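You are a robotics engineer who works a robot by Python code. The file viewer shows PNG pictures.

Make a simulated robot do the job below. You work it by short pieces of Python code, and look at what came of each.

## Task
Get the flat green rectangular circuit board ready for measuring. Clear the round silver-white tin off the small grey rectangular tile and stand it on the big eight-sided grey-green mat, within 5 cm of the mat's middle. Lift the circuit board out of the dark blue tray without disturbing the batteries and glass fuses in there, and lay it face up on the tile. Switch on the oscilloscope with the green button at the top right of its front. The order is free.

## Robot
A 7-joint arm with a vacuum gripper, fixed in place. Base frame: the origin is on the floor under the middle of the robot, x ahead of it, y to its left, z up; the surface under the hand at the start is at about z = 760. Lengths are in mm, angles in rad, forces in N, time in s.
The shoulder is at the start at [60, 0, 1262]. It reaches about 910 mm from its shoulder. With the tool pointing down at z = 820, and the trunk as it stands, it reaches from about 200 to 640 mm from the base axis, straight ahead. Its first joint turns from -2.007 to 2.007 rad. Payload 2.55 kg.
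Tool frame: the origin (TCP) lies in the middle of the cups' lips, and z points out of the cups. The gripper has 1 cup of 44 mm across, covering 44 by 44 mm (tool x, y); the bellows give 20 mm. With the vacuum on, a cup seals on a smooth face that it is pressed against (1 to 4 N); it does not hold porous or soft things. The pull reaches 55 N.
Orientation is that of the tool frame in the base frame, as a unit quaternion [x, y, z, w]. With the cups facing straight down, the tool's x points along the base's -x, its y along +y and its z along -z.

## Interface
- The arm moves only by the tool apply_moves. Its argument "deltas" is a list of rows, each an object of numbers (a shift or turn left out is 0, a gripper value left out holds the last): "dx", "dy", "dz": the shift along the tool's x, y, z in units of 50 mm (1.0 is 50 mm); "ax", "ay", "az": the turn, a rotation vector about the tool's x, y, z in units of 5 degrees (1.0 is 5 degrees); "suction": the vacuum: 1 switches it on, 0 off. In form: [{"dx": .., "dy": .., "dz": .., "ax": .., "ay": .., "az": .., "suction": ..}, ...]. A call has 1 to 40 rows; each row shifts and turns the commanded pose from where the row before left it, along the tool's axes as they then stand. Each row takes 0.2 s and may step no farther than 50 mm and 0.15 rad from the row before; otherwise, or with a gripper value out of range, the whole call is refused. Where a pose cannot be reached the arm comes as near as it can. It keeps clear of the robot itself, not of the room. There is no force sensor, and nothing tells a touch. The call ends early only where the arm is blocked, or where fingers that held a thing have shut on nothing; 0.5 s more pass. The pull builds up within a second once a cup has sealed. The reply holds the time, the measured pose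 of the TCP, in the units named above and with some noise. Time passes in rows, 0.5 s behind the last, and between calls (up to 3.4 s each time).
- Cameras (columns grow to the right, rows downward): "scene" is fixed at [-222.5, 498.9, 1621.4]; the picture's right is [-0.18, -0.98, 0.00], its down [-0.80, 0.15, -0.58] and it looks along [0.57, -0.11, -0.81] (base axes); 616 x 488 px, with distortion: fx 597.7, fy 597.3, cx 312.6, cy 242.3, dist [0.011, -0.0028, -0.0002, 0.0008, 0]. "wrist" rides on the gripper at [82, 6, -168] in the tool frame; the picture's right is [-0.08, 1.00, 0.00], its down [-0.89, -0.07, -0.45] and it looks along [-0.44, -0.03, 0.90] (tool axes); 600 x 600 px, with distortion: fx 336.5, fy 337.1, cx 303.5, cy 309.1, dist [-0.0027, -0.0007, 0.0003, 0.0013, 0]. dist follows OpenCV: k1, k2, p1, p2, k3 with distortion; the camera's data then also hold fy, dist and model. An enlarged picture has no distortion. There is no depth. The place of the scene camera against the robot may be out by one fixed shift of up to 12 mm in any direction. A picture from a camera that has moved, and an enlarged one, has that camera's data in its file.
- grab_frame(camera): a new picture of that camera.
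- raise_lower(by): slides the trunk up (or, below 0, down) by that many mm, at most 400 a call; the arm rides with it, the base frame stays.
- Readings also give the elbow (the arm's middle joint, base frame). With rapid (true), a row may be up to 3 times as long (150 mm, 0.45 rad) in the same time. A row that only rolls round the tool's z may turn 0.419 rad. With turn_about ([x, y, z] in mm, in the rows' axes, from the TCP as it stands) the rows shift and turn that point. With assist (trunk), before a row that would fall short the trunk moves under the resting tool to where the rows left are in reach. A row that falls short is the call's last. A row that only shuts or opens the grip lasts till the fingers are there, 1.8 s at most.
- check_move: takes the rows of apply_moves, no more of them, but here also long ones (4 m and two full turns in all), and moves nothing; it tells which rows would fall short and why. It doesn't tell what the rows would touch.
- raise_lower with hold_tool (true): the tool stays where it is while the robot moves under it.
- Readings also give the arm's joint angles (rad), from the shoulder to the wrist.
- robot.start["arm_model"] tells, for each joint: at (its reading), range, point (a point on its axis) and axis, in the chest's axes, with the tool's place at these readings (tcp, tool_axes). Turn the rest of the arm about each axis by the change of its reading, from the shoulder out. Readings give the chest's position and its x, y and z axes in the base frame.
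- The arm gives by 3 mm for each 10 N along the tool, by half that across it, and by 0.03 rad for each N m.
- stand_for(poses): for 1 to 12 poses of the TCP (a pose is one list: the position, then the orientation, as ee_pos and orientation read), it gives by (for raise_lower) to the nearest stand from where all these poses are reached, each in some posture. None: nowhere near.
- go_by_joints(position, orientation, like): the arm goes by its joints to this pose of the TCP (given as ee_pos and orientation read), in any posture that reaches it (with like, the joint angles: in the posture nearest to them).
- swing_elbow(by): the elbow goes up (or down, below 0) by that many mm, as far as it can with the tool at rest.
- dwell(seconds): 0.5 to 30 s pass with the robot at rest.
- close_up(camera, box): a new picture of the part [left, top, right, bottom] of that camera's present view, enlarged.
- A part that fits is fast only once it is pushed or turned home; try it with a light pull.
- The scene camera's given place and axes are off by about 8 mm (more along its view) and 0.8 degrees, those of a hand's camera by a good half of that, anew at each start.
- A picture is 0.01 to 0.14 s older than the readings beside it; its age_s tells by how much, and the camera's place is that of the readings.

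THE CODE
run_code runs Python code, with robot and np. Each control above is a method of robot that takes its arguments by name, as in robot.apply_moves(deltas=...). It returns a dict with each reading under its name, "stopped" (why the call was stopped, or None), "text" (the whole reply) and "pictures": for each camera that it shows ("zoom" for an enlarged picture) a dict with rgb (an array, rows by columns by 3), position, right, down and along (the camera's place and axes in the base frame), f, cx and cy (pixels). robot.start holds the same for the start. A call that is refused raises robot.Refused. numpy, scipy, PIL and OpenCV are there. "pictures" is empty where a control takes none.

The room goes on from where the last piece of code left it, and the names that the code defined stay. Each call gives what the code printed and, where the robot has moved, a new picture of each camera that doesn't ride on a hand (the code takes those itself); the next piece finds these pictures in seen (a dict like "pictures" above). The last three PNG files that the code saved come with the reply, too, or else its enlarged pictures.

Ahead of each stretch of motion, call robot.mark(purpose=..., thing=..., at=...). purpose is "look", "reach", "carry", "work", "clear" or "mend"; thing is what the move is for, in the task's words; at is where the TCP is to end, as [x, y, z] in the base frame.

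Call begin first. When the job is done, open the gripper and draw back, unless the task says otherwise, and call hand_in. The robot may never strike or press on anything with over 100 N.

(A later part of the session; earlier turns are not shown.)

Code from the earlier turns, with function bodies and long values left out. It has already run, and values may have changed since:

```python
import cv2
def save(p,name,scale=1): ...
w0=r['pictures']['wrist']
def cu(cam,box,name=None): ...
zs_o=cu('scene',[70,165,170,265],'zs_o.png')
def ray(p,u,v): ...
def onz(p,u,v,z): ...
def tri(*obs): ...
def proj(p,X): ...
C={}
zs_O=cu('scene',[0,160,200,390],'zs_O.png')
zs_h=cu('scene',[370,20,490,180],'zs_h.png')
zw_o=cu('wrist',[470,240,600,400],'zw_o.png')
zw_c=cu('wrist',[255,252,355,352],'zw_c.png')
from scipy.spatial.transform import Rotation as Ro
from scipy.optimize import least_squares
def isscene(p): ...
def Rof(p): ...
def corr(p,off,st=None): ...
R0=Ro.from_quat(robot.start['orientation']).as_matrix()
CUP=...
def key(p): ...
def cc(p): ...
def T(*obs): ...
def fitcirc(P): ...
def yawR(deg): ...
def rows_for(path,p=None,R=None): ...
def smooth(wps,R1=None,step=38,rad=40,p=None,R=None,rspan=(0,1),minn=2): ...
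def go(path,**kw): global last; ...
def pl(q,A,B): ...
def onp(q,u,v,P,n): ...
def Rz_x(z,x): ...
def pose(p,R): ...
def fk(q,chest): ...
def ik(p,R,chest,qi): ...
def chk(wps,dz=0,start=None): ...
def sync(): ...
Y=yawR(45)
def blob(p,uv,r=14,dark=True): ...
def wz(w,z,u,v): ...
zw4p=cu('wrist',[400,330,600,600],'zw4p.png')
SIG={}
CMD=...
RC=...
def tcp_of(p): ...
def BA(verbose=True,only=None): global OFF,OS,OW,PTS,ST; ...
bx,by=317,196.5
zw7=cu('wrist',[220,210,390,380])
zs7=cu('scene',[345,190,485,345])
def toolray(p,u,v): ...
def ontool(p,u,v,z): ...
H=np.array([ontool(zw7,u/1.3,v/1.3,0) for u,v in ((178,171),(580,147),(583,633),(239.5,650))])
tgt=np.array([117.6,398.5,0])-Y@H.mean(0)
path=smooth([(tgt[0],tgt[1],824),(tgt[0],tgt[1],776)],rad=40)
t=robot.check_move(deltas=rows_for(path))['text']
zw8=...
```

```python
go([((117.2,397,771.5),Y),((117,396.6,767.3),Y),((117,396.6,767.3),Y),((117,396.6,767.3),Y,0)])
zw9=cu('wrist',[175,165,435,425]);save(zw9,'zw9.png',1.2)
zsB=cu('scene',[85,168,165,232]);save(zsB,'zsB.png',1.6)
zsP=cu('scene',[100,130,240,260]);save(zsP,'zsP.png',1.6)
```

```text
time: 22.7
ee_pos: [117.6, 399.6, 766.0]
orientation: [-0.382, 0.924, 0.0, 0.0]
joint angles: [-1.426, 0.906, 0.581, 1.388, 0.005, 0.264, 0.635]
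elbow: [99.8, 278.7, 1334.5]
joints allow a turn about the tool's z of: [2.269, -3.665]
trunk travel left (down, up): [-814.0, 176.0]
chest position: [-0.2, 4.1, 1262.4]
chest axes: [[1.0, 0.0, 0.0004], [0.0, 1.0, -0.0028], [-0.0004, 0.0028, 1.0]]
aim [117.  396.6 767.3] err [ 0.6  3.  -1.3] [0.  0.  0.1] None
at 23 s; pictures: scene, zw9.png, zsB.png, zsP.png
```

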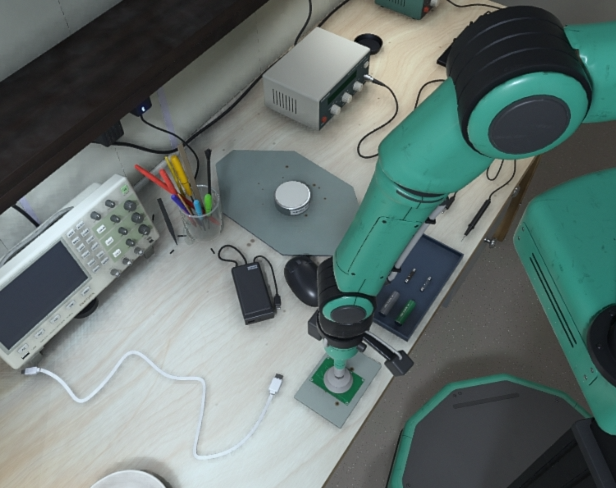

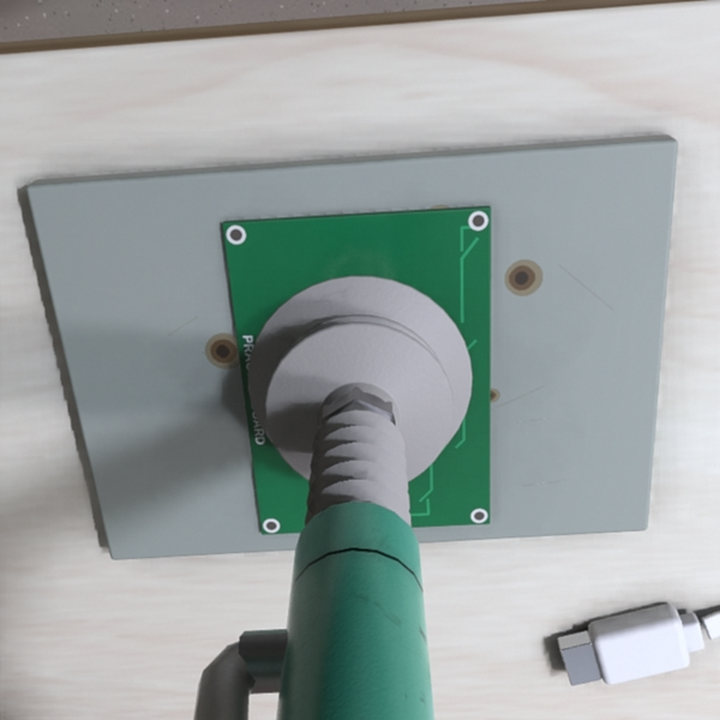

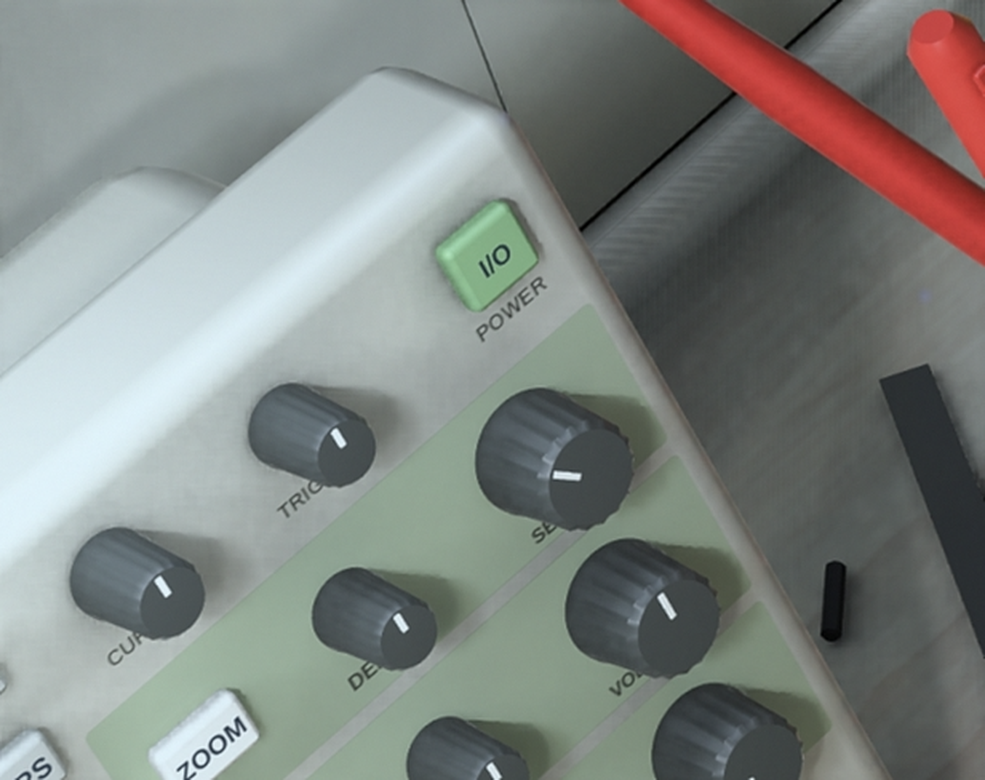

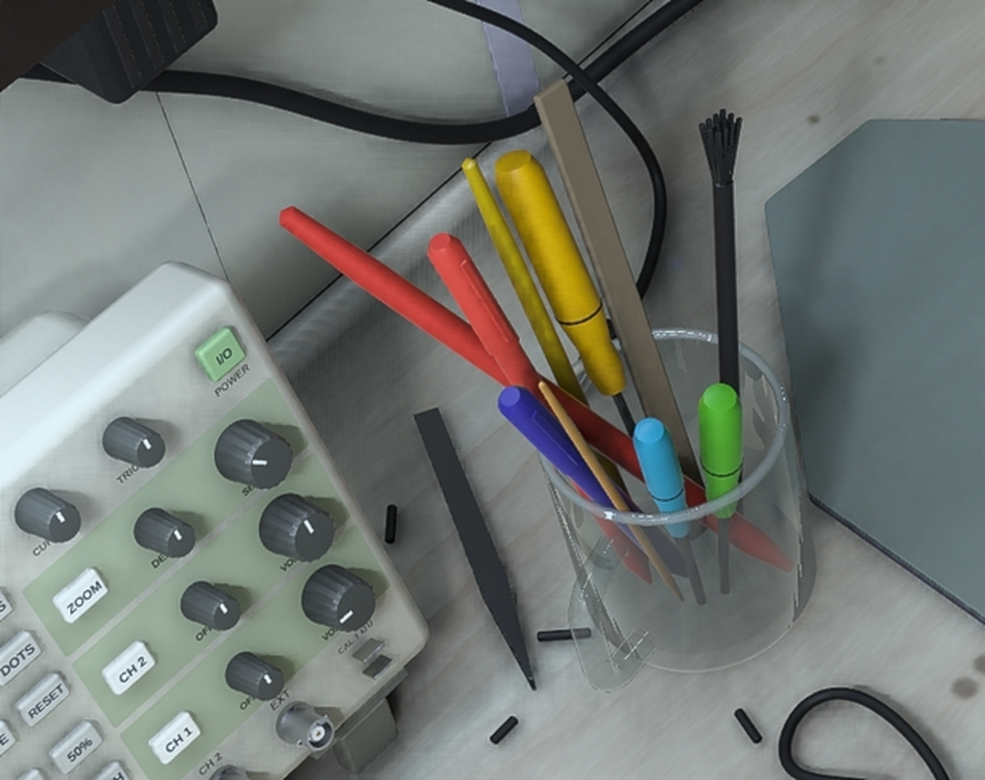

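```python
q=cc(zs_O);s=1/1.8
n1=pl(q,(346*s,450*s),(43*s,724*s));h=np.cross(n1,[0,0,1]);h/=np.linalg.norm(h);h*=np.sign(h[0])
n2=pl(q,(240*s,307*s),(346*s,450*s));up=np.cross(n2,h);up/=np.linalg.norm(up);up*=np.sign(up[2]);nf=np.cross(h,up)
print(h.round(3).tolist(),up.round(3).tolist(),nf.round(3).tolist(),np.degrees(np.arcsin(nf[2])))
K,e=T((zs_o,433,331),(zw_o,539,211));print(K,e)
q=cc(zsB)
btn=onp(q,495/1.6,260/1.6,K-nf*10,nf);print('btn',btn)
F=np.array([h,up,nf])
def loc(X): return F@(X-btn)
print('sec knob',loc(onp(q,591/1.6,475/1.6,K,nf)),'trig',loc(onp(q,346/1.6,453/1.6,K,nf)),'corner',loc(onp(q,503/1.6,120/1.6,K-15*nf,nf)))
pens={'green':((720,395),(294,337)),'blue':((650,430),(361,314)),'violet':((512,397),(510,343)),'red2':((441,243),(592,470)),'stick':((541,384),(527,339)),'ythin':((469,163),(516,551)),'ybig':((514,160),(446,553)),'brush':((721,117),(287,572))}
PEN={}
for k,(s_,w_) in pens.items():
    X,e=T((zsP,s_[0]/1.6,s_[1]/1.6),(zw_o,*w_));PEN[k]=X;print(k,X,e,loc(X))
# long red pen: plane from wrist view, ray from scene
n=pl(cc(zw_o),(110,259),(598,492));X=onp(cc(zsP),287/1.6,214/1.6,cc(zw_o)['position'],n);PEN['red1']=X;print('red1',X,loc(X))
n=pl(cc(zw4p),(314,103),(595,520));X=onp(cc(zsP),287/1.6,214/1.6,cc(zw4p)['position'],n);print('red1',X,loc(X))
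X,e=T((zsP,791/1.6,566/1.6),(zw_o,109,259),(zw4p,314,102));print('red1 foot',X,e,loc(X))
```

```text
[0.685, -0.729, 0.0] [0.188, 0.177, 0.966] [-0.704, -0.661, 0.258] 14.968665397151282
[408.7 670.5 827.6] [0.1, 0.1]
btn [439.7 683.8 907.5]
sec knob [ -7.7 -28.5  10. ] trig [-34.9  -0.7  10. ] corner [12.8 12.3 -5. ]
green [424.3 556.6 879.5] [0.7, 0.7] [ 82.2 -52.4  87.8]
blue [416.6 576.7 879.2] [0.1, 0.1] [ 62.3 -50.7  79.9]
violet [418.1 610.2 899.5] [0.1, 0.1] [ 38.8 -24.8  61.9]
red2 [447.3 621.2 929.8] [0.8, 0.8] [50.8 11.9 41.9]
stick [406.7 600.1 915.6] [0.0, 0.0] [ 38.4 -13.1  80.7]
ythin [482.8 613.7 923. ] [0.0, 0.0] [80.6 10.7 20.1]
ybig [493.4 603.3 910.6] [0.3, 0.3] [95.5 -1.1 16.3]
brush [489.9 544.9 919.7] [0.3, 0.3] [135.6  -3.4  59.7]
red1 [480.5 664.5 915.6] [ 42.   12.1 -13.8]
red1 [477.1 663.7 919.1] [ 40.2  14.7 -10. ]
red1 foot [447.5 549.2 770.6] [0.1, 0.3, 0.2] [ 103.4 -154.6   48.2]
at 23 s; pictures: none, as the robot has not moved
```

```python
t0=tcp_of(w0)+ST[key(w0)][:3]
X,e=T((zs_h,590/1.8,458/1.8),(w0,410/1.6,657/1.6));print('hose elbow',R0.T@(X-t0),e)
for uv in ((393,670),(390,720),(370,755),(300,812),(230,880),(197,950)):
    print(uv,[ontool(w0,uv[0]/1.6,uv[1]/1.6,z) for z in (-70,-90,-110,-130)])
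Rb=Rz_x(-nf,-up)
pre=btn+17*up+60*nf-2*h-OFF
path=smooth([(117,396.6,850),pre+70*nf-8*h,pre],Rb,rad=50,rspan=(0.10,0.85),step=42)
print(len(path),pre)
print(robot.check_move(deltas=rows_for(path+[(pre-30*nf,Rb),(pre-66*nf,Rb)]))['text'])
for p,R in path[::2]: print(p,p+R@[82,6,-168],p+R@[0,0,-273],loc(p))
```

```text
hose elbow [ -2.4 -16.7 -80.6] [0.4, 0.4]
(393, 670) [array([-16.2, -24.4, -70. ]), array([  2.9, -18.1, -90. ]), array([  22. ,  -11.8, -110. ]), array([  41.2,   -5.6, -130. ])]
(390, 720) [array([-33.1, -27.8, -70. ]), array([-10.6, -20.8, -90. ]), array([  12. ,  -13.9, -110. ]), array([  34.6,   -6.9, -130. ])]
(370, 755) [array([-45.9, -35.3, -70. ]), array([-20.7, -26.8, -90. ]), array([   4.4,  -18.3, -110. ]), array([  29.6,   -9.8, -130. ])]
(300, 812) [array([-68.5, -59.8, -70. ]), array([-38.7, -46.4, -90. ]), array([  -9. ,  -32.9, -110. ]), array([  20.8,  -19.4, -130. ])]
(230, 880) [array([-100.8,  -90.3,  -70. ]), array([-64.4, -70.6, -90. ]), array([ -28.1,  -51. , -110. ]), array([   8.2,  -31.3, -130. ])]
(197, 950) [array([-142.4, -114.7,  -70. ]), array([-97.6, -90.1, -90. ]), array([ -52.9,  -65.5, -110. ]), array([  -8.1,  -40.9, -130. ])]
20 [400.7 646.7 940.4]
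every row is in reach
[117.  396.6 774.7] [ 54.8 342.9 942.7] [ 117.   396.6 1047.7] [ -11.6 -239.8  382.9]
[117.  396.6 804.1] [ 54.8 342.9 972.1] [ 117.   396.6 1077.1] [ -11.6 -211.4  390.5]
[127.1 405.8 845.9] [  49.5  337.5 1001.7] [ 101.5  381.1 1116.5] [ -11.4 -167.5  388.1]
[163.4 439.1 872. ] [  63.7  350.1 1002.8] [  97.6  375.7 1129.3] [ -10.8 -129.6  347.3]
[207.4 479.4 892.8] [ 88.  372.2 988.9] [  99.9  376.4 1121.7] [-10.  -94.1 295.1]
[252.9 521.1 914.4] [119.7 401.7 969. ] [ 108.3  383.4 1100.6] [ -9.3 -57.3 241. ]
[296.9 561.3 935.2] [157.5 437.2 946.6] [ 124.4  398.  1069.7] [ -8.5 -21.7 188.8]
[337.2 597.4 950.9] [198.4 475.1 923.1] [ 147.5  419.  1032.9] [ -7.2   7.4 140.6]
[372.1 625.5 949.8] [234.3 504.3 914. ] [ 179.9  445.  1020.3] [-3.8 17.8 97.1]
[395.  642.4 942.3] [257.1 521.2 906.5] [ 202.8  461.9 1012.8] [-0.5 17.9 67.9]
at 23 s; pictures: scene
```

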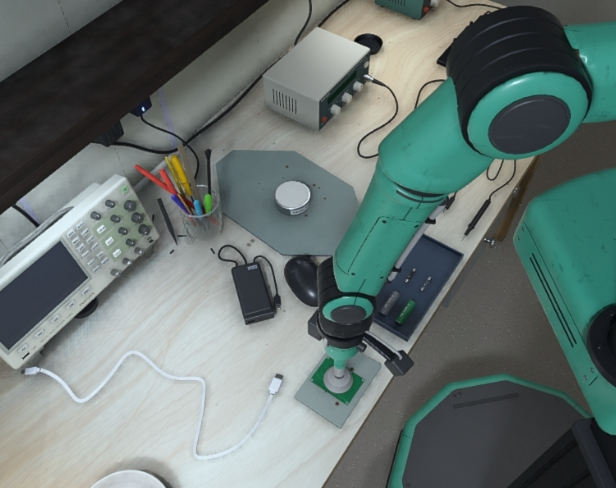

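```python
robot.mark(purpose='reach',thing='green button of the oscilloscope',at=[float(x) for x in pre])
go(path)
S10=dict(last)
w10=robot.grab_frame(camera='wrist')['pictures']['wrist'];save(w10,'w10.png',1.5)
zw10=cu('wrist',[250,110,450,310]);save(zw10,'zw10.png',1.6)
zs10=cu('scene',[90,140,230,250]);save(zs10,'zs10.png',1.6)
CMD[key(zw10)]=pre.copy()
```

```text
time: 27.8
ee_pos: [401.2, 649.4, 938.8]
orientation: [-0.292, 0.737, 0.223, 0.567]
joint angles: [-1.262, 1.072, 1.082, 0.251, -2.337, 0.712, 2.618]
elbow: [136.7, 236.9, 1220.9]
joints allow a turn about the tool's z of: [0.349, -5.76]
trunk travel left (down, up): [-814.0, 176.0]
chest position: [0.3, 4.5, 1262.6]
chest axes: [[1.0, 0.0, 0.0], [0.0, 1.0, -0.0032], [0.0, 0.0032, 1.0]]
aim [400.7 646.7 940.4] err [ 0.5  2.7 -1.6] [ 0.1 -0.1 -0.1] None
at 28 s; pictures: scene, w10.png, zw10.png, zs10.png
```

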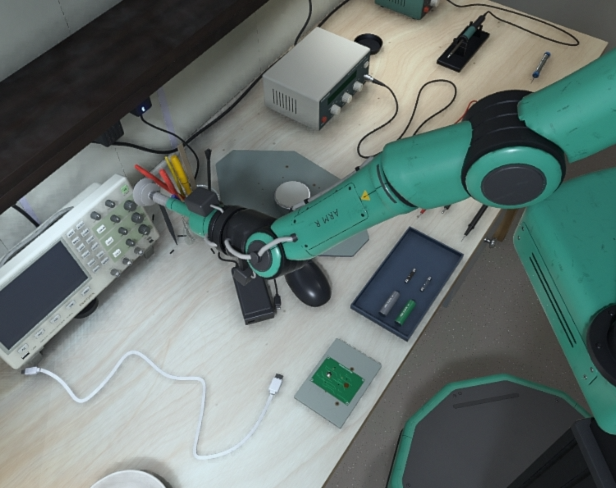

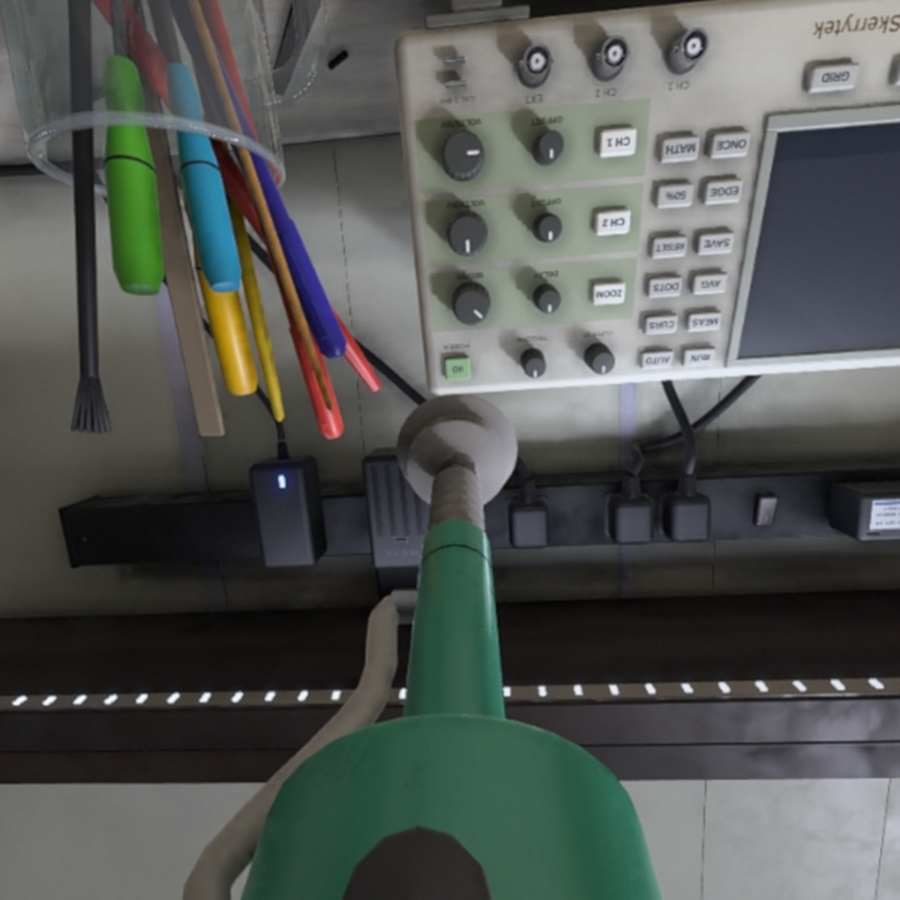

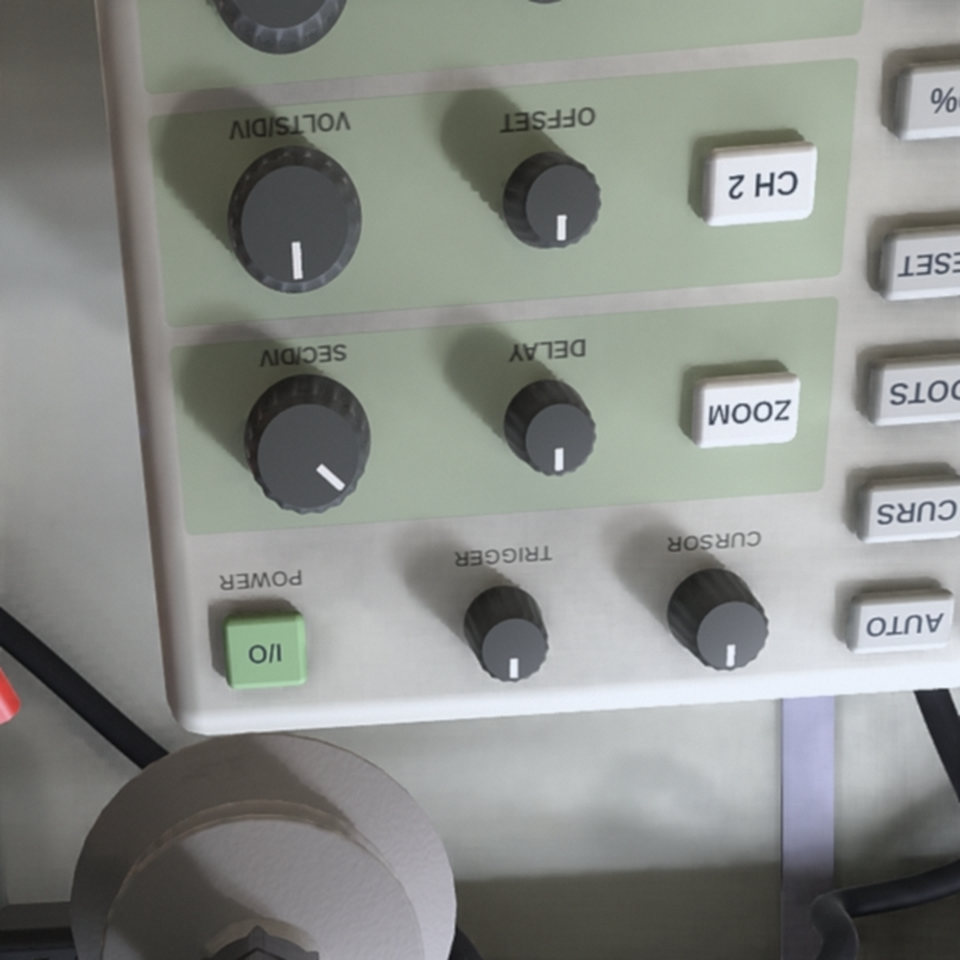

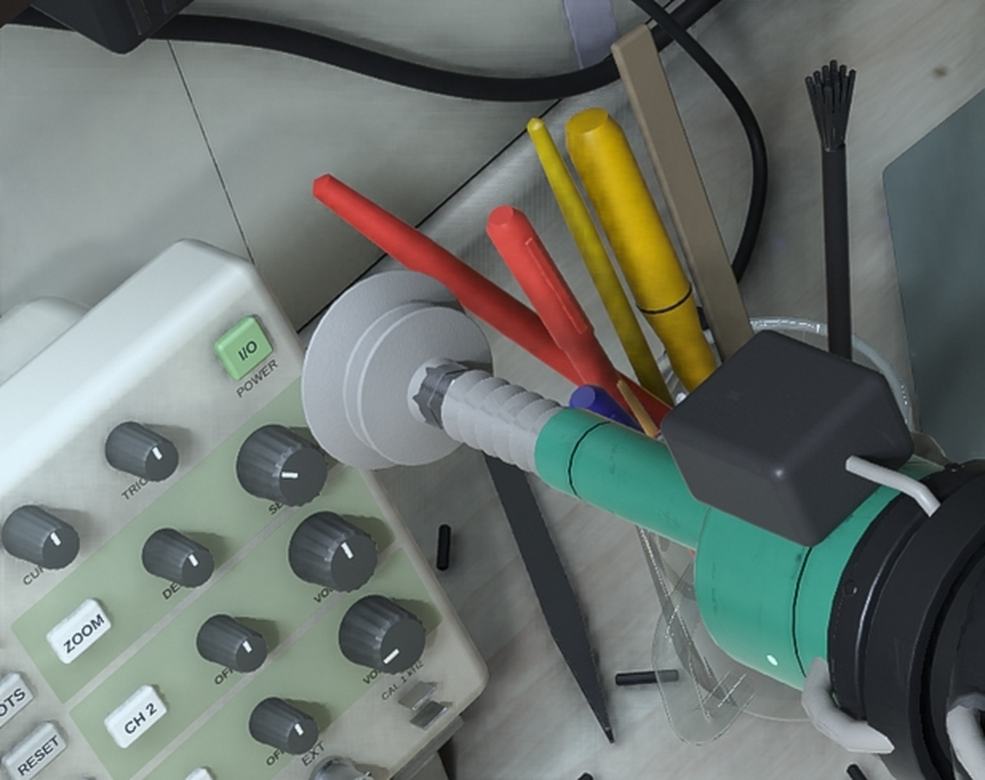

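```python
op={'io':((495,260),(265,653)),'ksec':((567,476),(330.5,477.5)),'ktrig':((338,438),(514,668)),'kcur':((163,586),(731,655)),'kdel':((401,623),(559,459)),'kv':((666.5,606),(297,260)),'pow':((511,309),(261,580)),'gcorner':((588,303),(186,534))}
for k,(s_,w_) in op.items(): C[k]=[(zsB,s_[0]/1.6,s_[1]/1.6),(zw10,w_[0]/1.6,w_[1]/1.6)];SIG[k]=1.0
SIG['gcorner']=SIG['pow']=2
C['kv1']=[(zs_o,433,331),(zw_o,539,211),(w10,473/1.5,152.5/1.5)];SIG['kv1']=1.2
CUP.append((zs10,np.array([(302,385),(306,345),(322,310),(350,285),(385,271),(420,271),(447,285),(308,420),(325,450),(350,466),(380,469)])/1.6,np.array(S10['ee_pos']),Ro.from_quat(S10['orientation']).as_matrix()))
BA(only=list(op)+['kv1','d1'])
tn=tcp_of(zw10)+ST[key(zw10)][:3]
for k in op: print(k,'tool',Rb.T@(PTS[k]-tn))
```

```text
cup [0.3 0.5 0.5 0.4 0.4 0.3 0.2 0.1 0.1 0.2 0.4 0.4 0.3 0.3 0.6 0.7]
cup [ 0.2  0.3  0.1  0.2  0.3  0.3  0.2  0.2  0.2  0.2  0.1 -0.   0.1  0.3
  0.3  0.4  0.6  0.1  0.1  0.3]
cup [ 0.4  0.7  0.7  0.4  0.3  0.2  0.  -0.1 -0.   0.1  0.1  0.3  0.1  0.2
  0.3  0.7]
cup [ 0.3  0.7  0.6 -0.1 -0.2 -0.   0.2  0.4  0.4  0.3  0.1  0.1]
cup [-0.5  0.3  0.9  0.4  0.1  0.5  1.  -0.5  0.1  0.6  0.9]
cost 42.890968487964855 OFF [-1.4  1.9 -1.3]
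OS [ -3.3  -4.4 -18.7] [-0.22, -0.05, 0.12] OW [0.7 3.9 0.4] [0.18, -0.27, -0.43]
st [115.9 401.1 792.3] [-1.1  1.6  nan] [-0.0, -0.04, -0.0]
st [118.3 396.4 845.8] [-1.7  1.  -1. ] [-0.07, -0.03, -0.03]
st [ 268.7  279.9 1082.3] [-1.7  3.1 -2.5] [-0.03, 0.07, -0.05]
st [313.8 205.6 812.9] [-1.2  3.1 -2.1] [0.03, -0.02, 0.02]
st [399.8 647.5 938.2] [-1.   0.8 -2.2] [0.17, -0.0, -0.01]
st [479.1 412.9 789.8] [-1.9  1.9  1.3] [-0.04, 0.01, 0.03]
d1 [407.7 496.2 758.5] [1.  0.9 1.1]
io [438.  684.4 908.1] [1.1 1.  1.1]
ksec [418.5 680.7 885.9] [1.1 1.  1.1]
ktrig [407.6 703.3 912.4] [1.1 1.  1.1]
kcur [387.1 724.9 912.6] [1.1 1.  1.1]
kdel [397.9 702.4 885.7] [1.1 1.  1.1]
kv [415.2 673.8 860.4] [1.1 1.  1.1]
pow [438.4 684.9 897.8] [1.2 1.  1.2]
gcorner [444.  676.4 890.8] [1.2 1.  1.2]
kv1 [406.6 670.5 829.3] [1.1 1.  1.2]
io tool [15.3  0.7 59.1]
ksec tool [41.1 11.3 48.7]
ktrig tool [13.6 35.3 49.1]
kcur tool [13.4 65.1 48.9]
kdel tool [41.3 41.3 48.6]
kv tool [67.6  8.6 48.4]
pow tool [25.1  0.8 62.3]
gcorner tool [32.4 -9.2 62.5]
at 28 s; pictures: none, as the robot has not moved
```

```python
def tp_(x,y,z): return pre+Rb@np.array([x,y,z])
robot.mark(purpose='work',thing='green button of the oscilloscope',at=[float(x) for x in tp_(-2,0.5,62.8)])
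path=[(tp_(-0.7,0.2,10),Rb),(tp_(-1.6,0.4,28),Rb),(tp_(-2,0.5,45),Rb),(tp_(-2,0.5,55),Rb),(tp_(-2,0.5,59.5),Rb),(tp_(-2,0.5,62.8),Rb)]
t=robot.check_move(deltas=rows_for(path+[(tp_(-2,0.5,68),Rb)]))['text'];print(t)
if t.startswith('every'):
    go(path)
    w11=robot.grab_frame(camera='wrist')['pictures']['wrist'];save(w11,'w11.png',1.5)
    zw11=cu('wrist',[250,210,370,330]);save(zw11,'zw11.png',1.3)
    zs11=cu('scene',[85,168,165,232]);save(zs11,'zs11.png',1.6)
```

```text
every row is in reach
time: 29.6
ee_pos: [446.0, 692.1, 924.7]
orientation: [-0.292, 0.738, 0.223, 0.566]
joint angles: [-1.208, 1.449, 0.562, 0.283, -2.3, 0.607, 2.525]
elbow: [160.7, 263.3, 1180.8]
joints allow a turn about the tool's z of: [0.175, -5.585]
trunk travel left (down, up): [-814.0, 176.0]
chest position: [0.5, 4.2, 1259.4]
chest axes: [[1.0, 0.0, -0.0001], [0.0, 1.0, -0.0032], [0.0001, 0.0032, 1.0]]
aim [445.  689.  926.1] err [ 1.   3.1 -1.4] [ 0.1  0.1 -0.1] None
at 30 s; pictures: scene, w11.png, zw11.png, zs11.png
```

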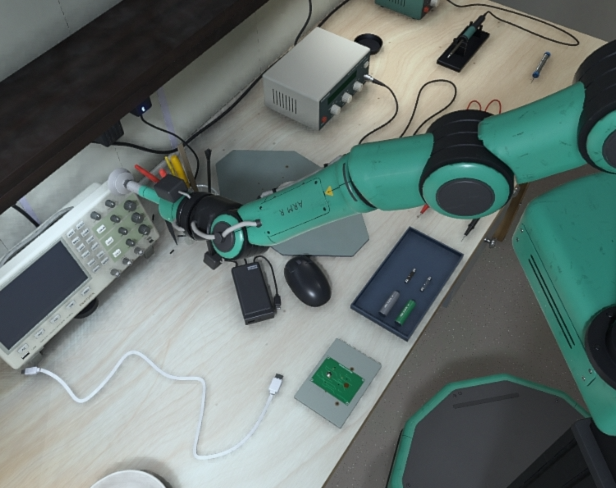

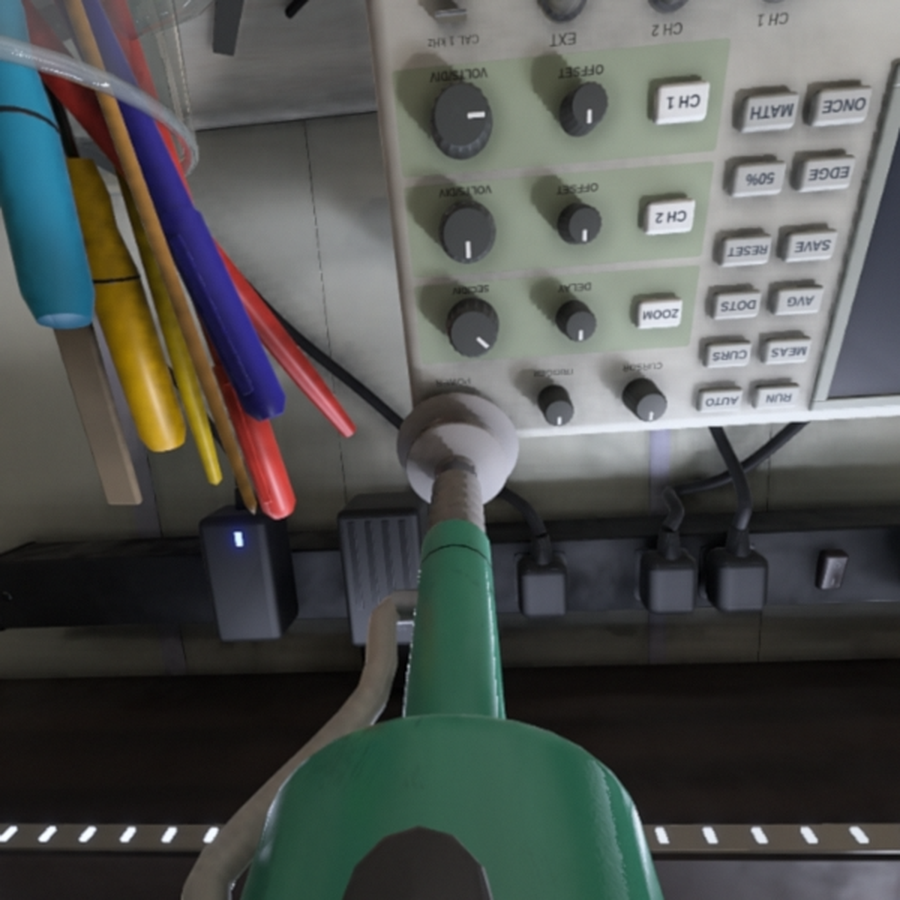

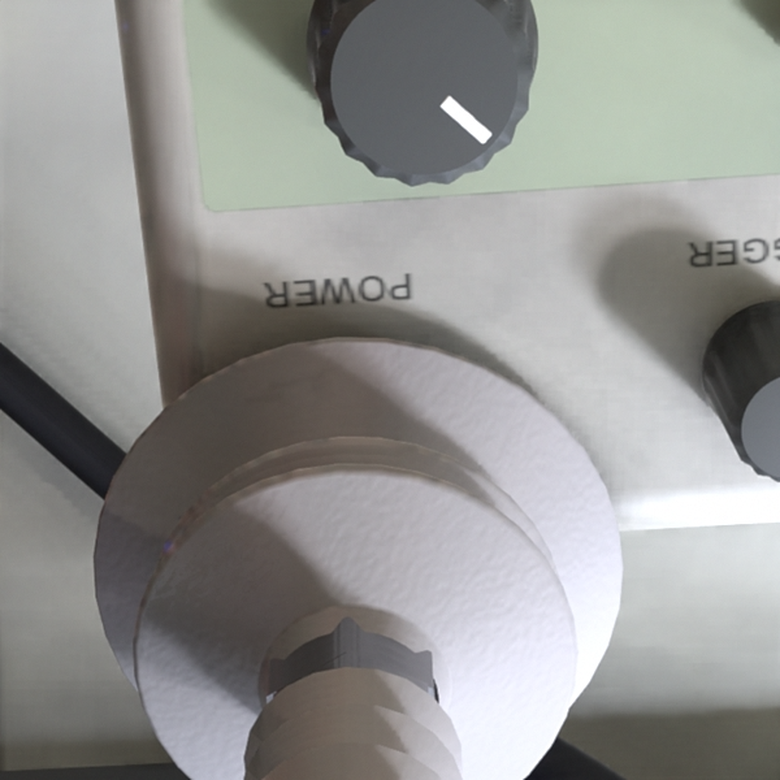

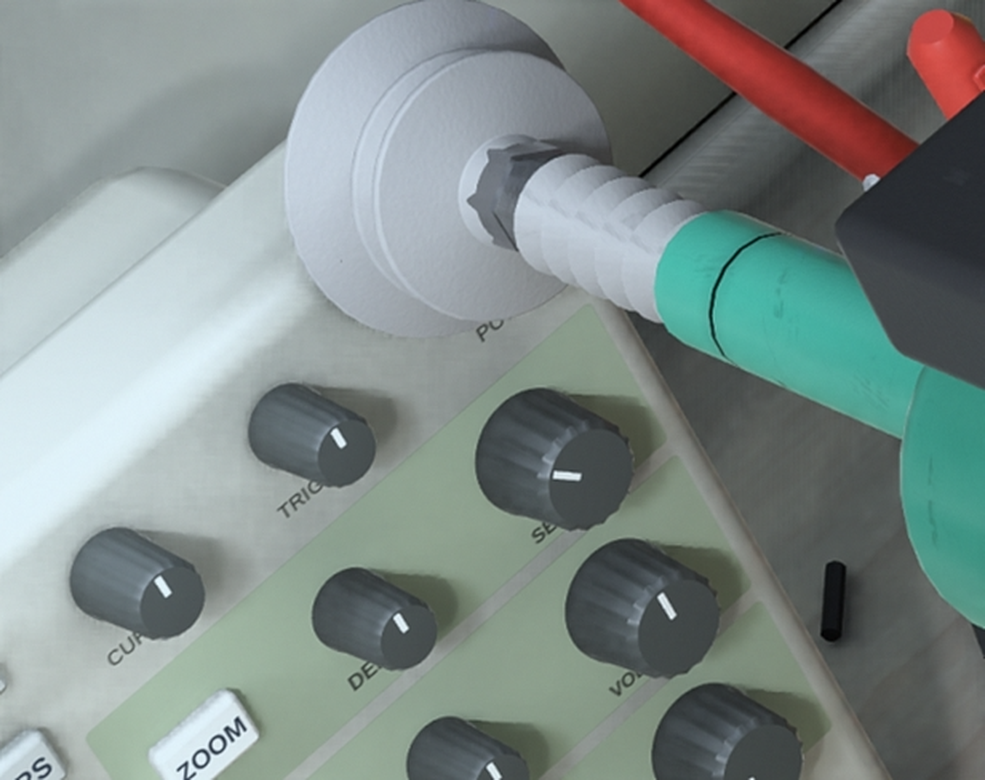

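```python
S11=dict(last)
zw11b=cu('wrist',[260,130,460,330]);save(zw11b,'zw11b.png',1.6)
obs={}
for k,uv in {'ksec':(482,342),'ktrig':(559,418),'kcur':(651,415),'kdel':(580,335),'kv':(468,249)}.items():
    g=wz(w11,zw11b,uv[0]/1.5,uv[1]/1.5)
    im=zw11b['rgb'].min(2);x0,y0=int(g[0])-22,int(g[1])-22
    n_,lab,stt,cen=cv2.connectedComponentsWithStats((im[y0:y0+45,x0:x0+45]>175).astype(np.uint8))
    j=1+np.argmin(np.linalg.norm(cen[1:]-22,axis=1));obs[k]=cen[j]+[x0,y0];print(k,g,obs[k],stt[j,4])
q10=cc(zw10)
def f(x):
    q=dict(zw11b);q['position']=q10['position']+Rb@x[:3];q['right'],q['down'],q['along']=(Rof(q10)@Ro.from_rotvec(x[3:]).as_matrix()).T
    return np.r_[np.concatenate([proj(q,PTS[k])-obs[k] for k in obs]),x[3:]/0.003]
s_=least_squares(f,np.r_[-2,.5,62,0,0,0]);print('moved',s_.x[:3],np.degrees(s_.x[3:]).round(2).tolist(),s_.fun)
def cupfit(p,uv,x,y):
    q=cc(p)
    def g(v):
        t=tn+Rb@[v[1],y,v[0]];return [np.linalg.norm(onp(q,u/1.6,w/1.6,t,Rb[:,2])-t)-22.2 for u,w in uv]
    return least_squares(g,[30,x]).x
print('scene before',cupfit(zs10,[(302,385),(306,345),(322,310),(350,285),(385,271),(420,271),(447,285),(308,420),(325,450),(350,466),(380,469)],0,0))
print('scene now',cupfit(zs11,[(284,175),(291,120),(315,72),(350,35),(400,6),(500,8),(560,45),(595,95),(608,150),(295,245),(330,298),(380,330),(440,337)],-2,s_.x[1]))
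```

```text
ksec [184.4 294.4] [185. 295.] 181
ktrig [338.2 446.1] [338.4 451.6] 96
kcur [521.7 440.1] [521.7 442.1] 116
kdel [380.1 280.5] [381.4 280.5] 114
kv [156.3 108.5] [156.1 109.5] 217
moved [-2.1  0.6 62.8] [-0.0, -0.0, -0.04] [-0.1  0.4 -0.1  0.3 -0.  -0.3  0.1 -0.5  0.2 -0.  -0.  -0.  -0.2]
scene before [-0.6 -0.4]
scene now [58.4 -2. ]
at 30 s; pictures: zw11b.png
```

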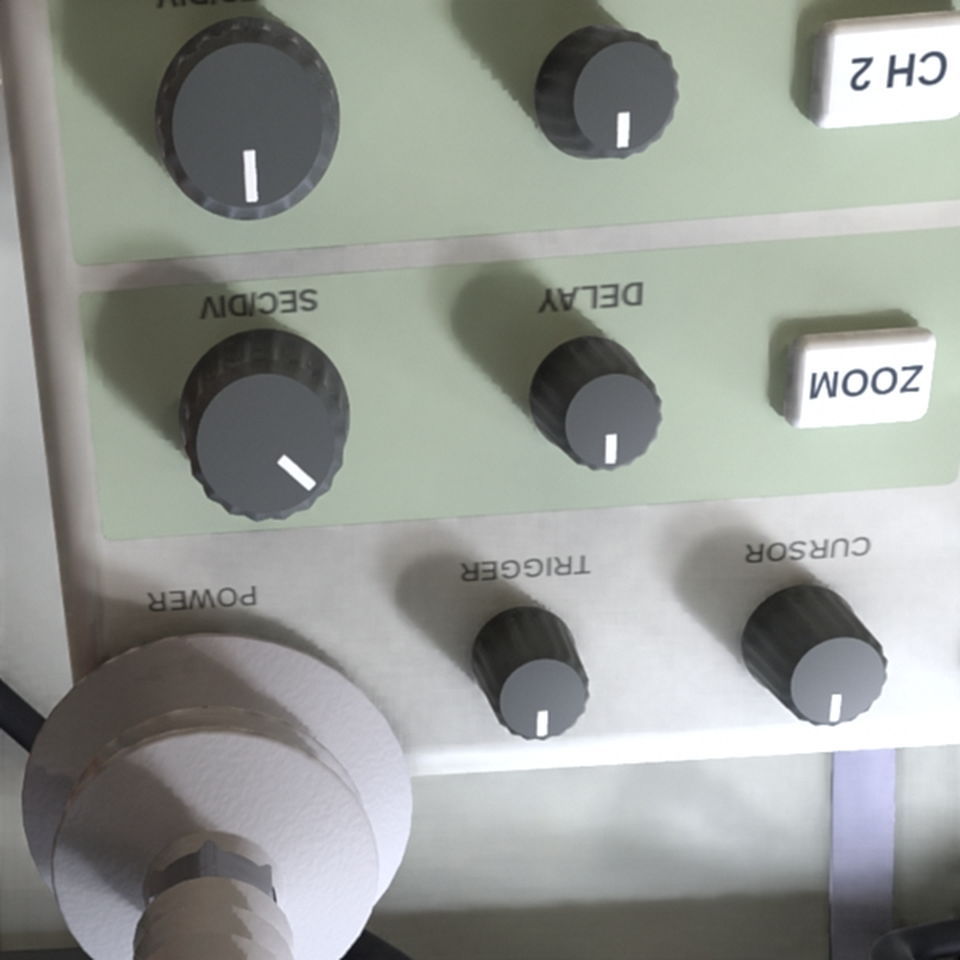

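```python
print(robot.check_move(deltas=rows_for([(tp_(-2,0.5,z),Rb) for z in (68,73,78,83)]))['text'])
robot.mark(purpose='work',thing='green button of the oscilloscope',at=[float(x) for x in tp_(-2,0.5,68.5)])
go([(tp_(-2,0.5,66),Rb),(tp_(-2,0.5,68.5),Rb)])
zw12=cu('wrist',[250,210,370,330]);save(zw12,'zw12.png',1.3)
zs12=cu('scene',[85,168,165,232]);save(zs12,'zs12.png',1.6)
```

```text
every row is in reach
time: 30.5
ee_pos: [448.3, 696.0, 923.2]
orientation: [-0.293, 0.738, 0.223, 0.565]
joint angles: [-1.204, 1.496, 0.506, 0.271, -2.283, 0.592, 2.501]
elbow: [159.3, 265.2, 1174.2]
joints allow a turn about the tool's z of: [0.0, -5.585]
trunk travel left (down, up): [-814.0, 176.0]
chest position: [0.4, 4.0, 1259.4]
chest axes: [[1.0, 0.0, -0.0001], [0.0, 1.0, -0.0031], [0.0001, 0.0031, 1.0]]
aim [449.  692.7 924.6] err [-0.7  3.3 -1.4] [ 0.   0.2 -0.1] None
at 30 s; pictures: scene, zw12.png, zs12.png
```

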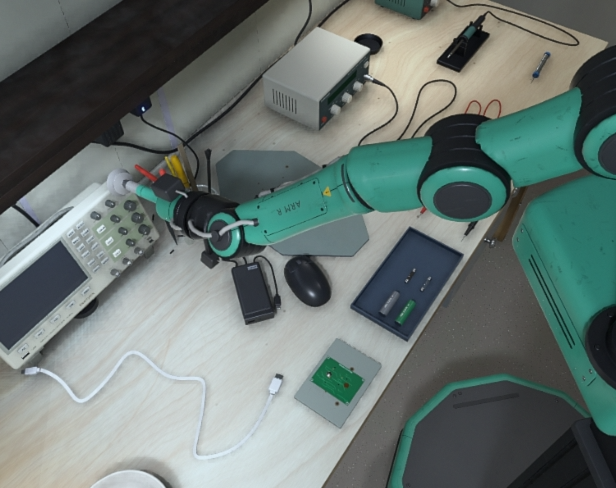

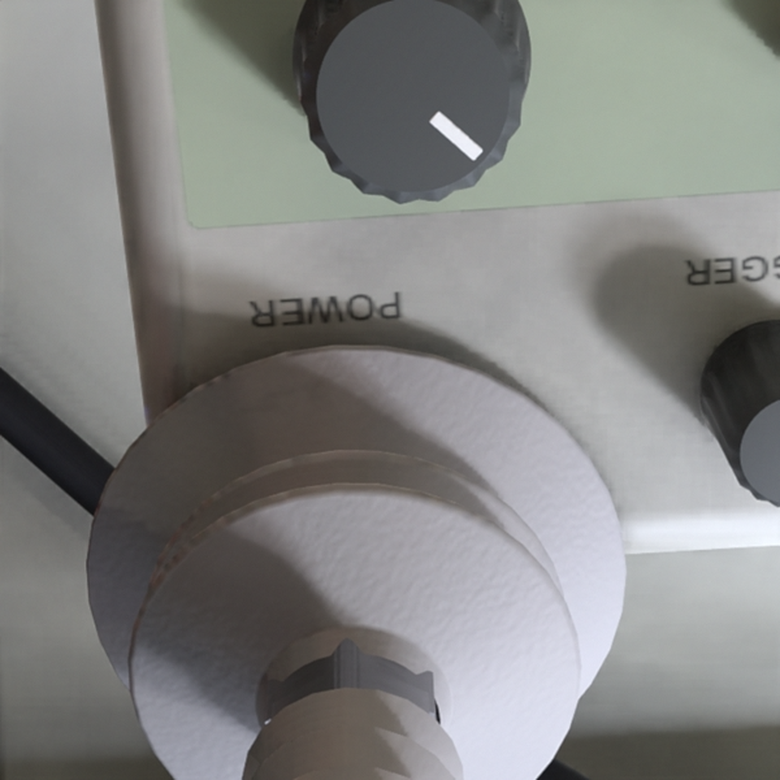

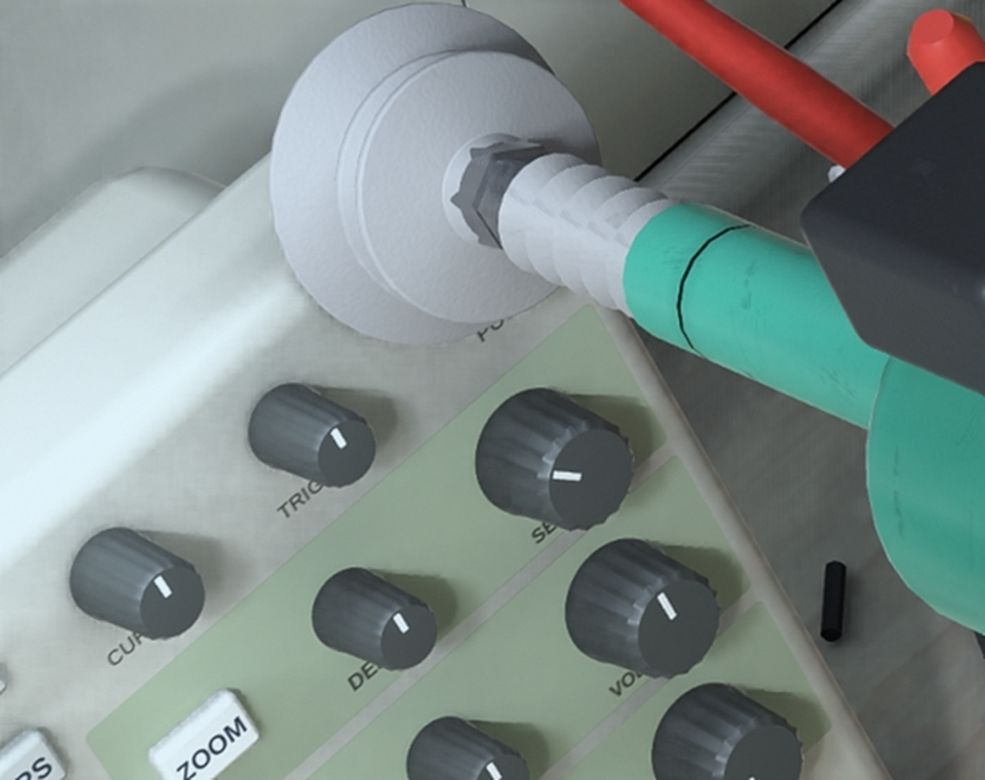

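```python
def meas(guess):
    z=cu('wrist',[260,130,460,330]);obs={}
    def cam(x):
        q=dict(z);q['position']=q10['position']+Rb@x[:3];q['right'],q['down'],q['along']=(Rof(q10)@Ro.from_rotvec(x[3:]).as_matrix()).T;return q
    for k in ('ksec','ktrig','kcur','kdel','kv'):
        g=proj(cam(np.r_[guess,0,0,0]),PTS[k]);im=z['rgb'].min(2);x0,y0=int(g[0])-22,int(g[1])-22;W=im[y0:y0+45,x0:x0+45]
        n_,lab,stt,cen=cv2.connectedComponentsWithStats((W>0.85*W.max()).astype(np.uint8))
        j=1+np.argmin(np.linalg.norm(cen[1:]-22,axis=1));obs[k]=cen[j]+[x0,y0]
    s_=least_squares(lambda x:np.r_[np.concatenate([proj(cam(x),PTS[k])-obs[k] for k in obs]),x[3:]/0.003],np.r_[guess,0,0,0])
    print('hand moved',s_.x[:3],np.degrees(s_.x[3:]).round(2).tolist(),np.abs(s_.fun).max());return s_.x
x=meas([-2,1,68])
print('scene now',cupfit(zs12,[(270,180),(278,125),(303,75),(340,37),(385,10),(430,3),(490,14),(548,52),(583,100),(598,160),(281,250),(316,303),(366,335),(426,343)],-2,x[1]))
def compr(p,uv,sc):
    return least_squares(lambda v:[np.linalg.norm(ontool(p,u/sc,w/sc,v[0])[:2]-[0,v[1]])-22.2 for u,w in uv],[0,0]).x
print(compr(zw_c,CUP[1][1],1))
print(compr(zw11,[(94,565),(107,495),(162,408),(260,352),(360,337),(470,360),(560,420),(612,505),(622,570)],1.3))
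print(compr(zw12,[(87,575),(98,510),(148,420),(250,364),(360,345),(470,367),(565,428),(618,520),(627,580)],1.3))
zs12o=cu('scene',[0,160,200,390],'zs12o.png')
```

```text
hand moved [-2.2  1.5 68. ] [0.0, 0.01, -0.04] 0.49550057432736594
scene now [60.8 -1. ]
[ 0.  -0.2]
[1.8 0. ]
[-0.1 -0.1]
at 30 s; pictures: zs12o.png
```

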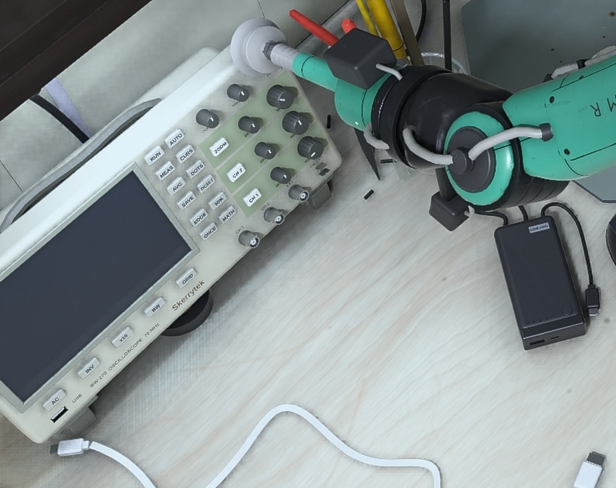

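```python
def lipfit(zs,us,zw,uw,hand,scw=1.3):
    q=cc(zs)
    def g(v):
        c=v[:3];n=np.array([np.tan(v[3]),np.tan(v[4]),1]);n/=np.linalg.norm(n);r=[]
        t=tn+Rb@(c+hand+[-0.4,0,-0.6])
        for u,w in us: r.append(np.linalg.norm(onp(q,u/1.6,w/1.6,t,Rb@n)-t)-22.35)
        for u,w in uw:
            o,d=toolray(zw,u/scw,w/scw);X=o+d*((c-o)@n)/(d@n);r.append(np.linalg.norm(X-c)-22.2)
        return r
    s_=least_squares(g,np.zeros(5));v=s_.x
    c=v[:3]+hand;print('centre(tool)',v[:3],'tilt',np.degrees(v[3:]),'res',np.abs(s_.fun).max().round(2))
    for nm,x in (('case top edge',4),('button top edge',10.3),('button mid',15.3),('rim',20)):
        print('  lip plane depth at',nm,round(c[2]-np.tan(v[3])*(x-c[0]),1))
lipfit(zs11,[(284,175),(291,120),(315,72),(350,35),(400,6),(500,8),(560,45),(595,95),(608,150),(295,245),(330,298),(380,330),(440,337)],zw11,[(94,565),(107,495),(162,408),(260,352),(360,337),(470,360),(560,420),(612,505),(622,570),(105,635),(130,685),(608,650),(575,705)],np.array([-2.1,.6,62.8]))
lipfit(zs12,[(270,180),(278,125),(303,75),(340,37),(385,10),(430,3),(490,14),(548,52),(583,100),(598,160),(281,250),(316,303),(366,335),(426,343)],zw12,[(87,575),(98,510),(148,420),(250,364),(360,345),(470,367),(565,428),(618,520),(627,580),(98,635),(128,690),(612,655),(580,705)],x[:3])
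```

```text
centre(tool) [ 2.1  0.1 -3.3] tilt [ 7.3 -3.1] res 1.23
  lip plane depth at case top edge 59.0
  lip plane depth at button top edge 58.1
  lip plane depth at button mid 57.5
  lip plane depth at rim 56.9
centre(tool) [ 3.1  0.1 -6.5] tilt [ 9.6 -2.5] res 1.29
  lip plane depth at case top edge 60.9
  lip plane depth at button top edge 59.9
  lip plane depth at button mid 59.0
  lip plane depth at rim 58.2
at 30 s; pictures: none, as the robot has not moved
```

```python
robot.mark(purpose='work',thing='green button of the oscilloscope',at=[float(x) for x in tp_(-1.5,0,74.5)])
go([(tp_(-1.8,0.2,71.7),Rb),(tp_(-1.5,0,74.5),Rb)])
x=meas([-2,1,73.5])
zw13=cu('wrist',[250,210,370,330]);save(zw13,'zw13.png',1.3)
zs13=cu('scene',[85,168,165,232]);save(zs13,'zs13.png',1.6)
```

```text
time: 31.2
ee_pos: [452.5, 698.5, 921.1]
orientation: [-0.293, 0.737, 0.224, 0.567]
joint angles: [-1.201, 1.548, 0.447, 0.258, -2.267, 0.578, 2.478]
elbow: [163.6, 265.6, 1162.6]
joints allow a turn about the tool's z of: [0.0, -5.585]
trunk travel left (down, up): [-814.0, 176.0]
chest position: [0.4, 3.9, 1259.4]
chest axes: [[1.0, 0.0, -0.0001], [0.0, 1.0, -0.003], [0.0001, 0.003, 1.0]]
aim [453.5 696.2 922.6] err [-1.   2.3 -1.5] [-0.  -0.1 -0.1] None
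hand moved [-1.2  1.7 73.5] [0.01, 0.04, -0.08] 0.4634130420406783
at 31 s; pictures: scene, zw13.png, zs13.png
```

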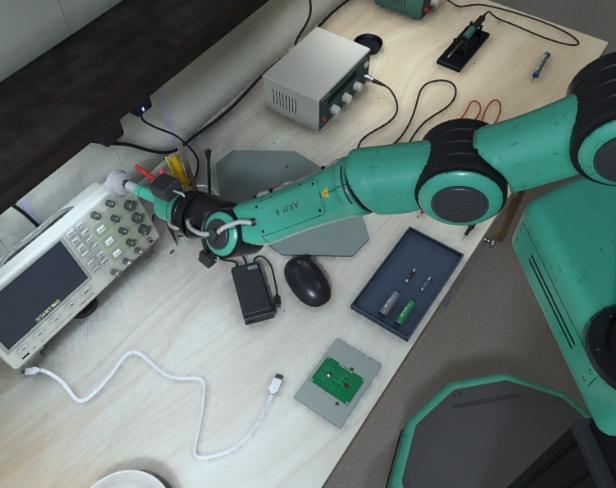

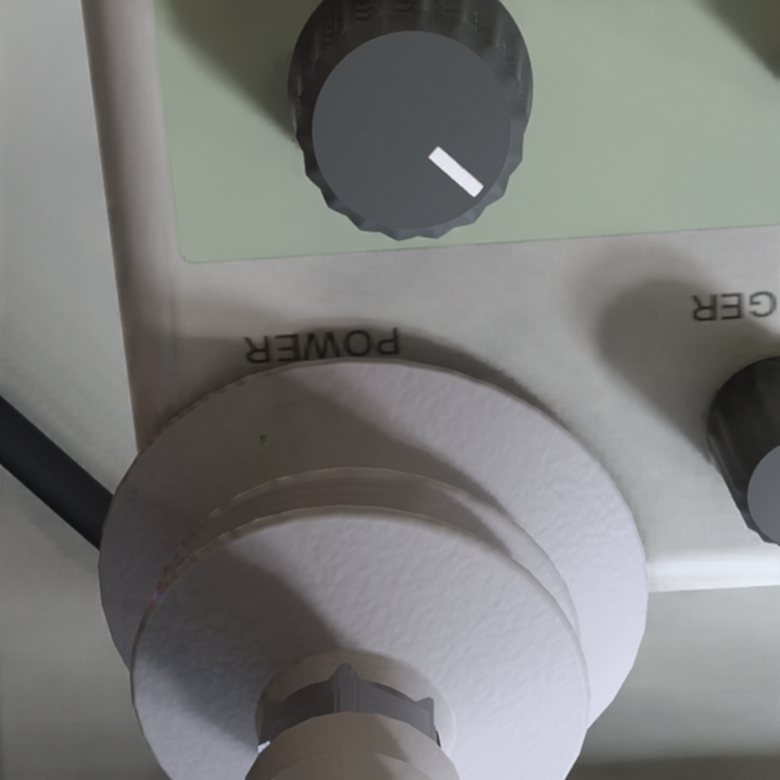

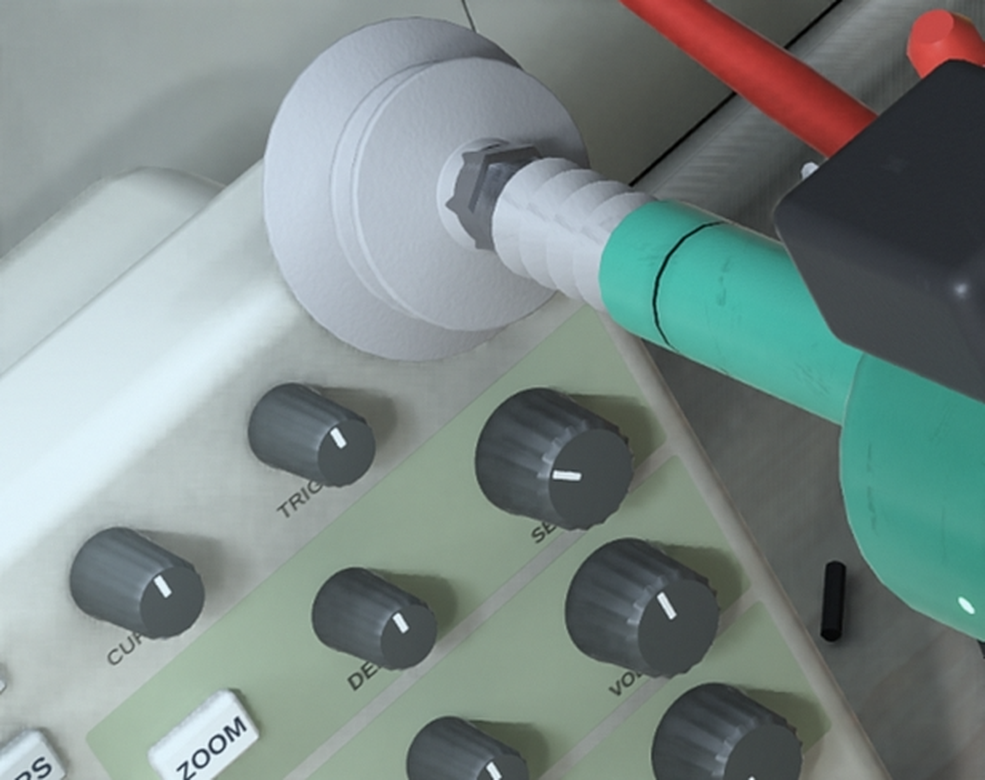

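```python
end=tp_(-10,8,-90)
path=smooth([tp_(-1.5,0,20),end],step=42)
t=robot.check_move(deltas=rows_for(path))['text'];print(t)
if t.startswith('every'):
    robot.mark(purpose='clear',thing='green button of the oscilloscope',at=[float(v) for v in end])
    go(path)
    z=cu('scene',[0,140,250,390]);save(z,'f1.png',1.8)
    w=robot.grab_frame(camera='wrist')['pictures']['wrist'];save(w,'f2.png',1.4)
    z=cu('scene',[270,215,480,435]);save(z,'f3.png',1.8)
```

```text
every row is in reach
time: 32.9
ee_pos: [333.2, 595.5, 972.7]
orientation: [-0.293, 0.738, 0.224, 0.566]
joint angles: [-1.377, 0.613, 1.473, 0.438, -2.288, 0.843, 2.674]
elbow: [100.2, 206.4, 1283.6]
joints allow a turn about the tool's z of: [0.349, -5.76]
trunk travel left (down, up): [-814.0, 176.0]
chest position: [0.0, 3.4, 1260.8]
chest axes: [[1.0, 0.0, 0.0003], [0.0, 1.0, -0.0027], [-0.0003, 0.0027, 1.0]]
aim [333.8 594.8 973.3] err [-0.6  0.7 -0.6] [-0.   0.1 -0.1] None
at 33 s; pictures: scene, f1.png, f2.png, f3.png
```

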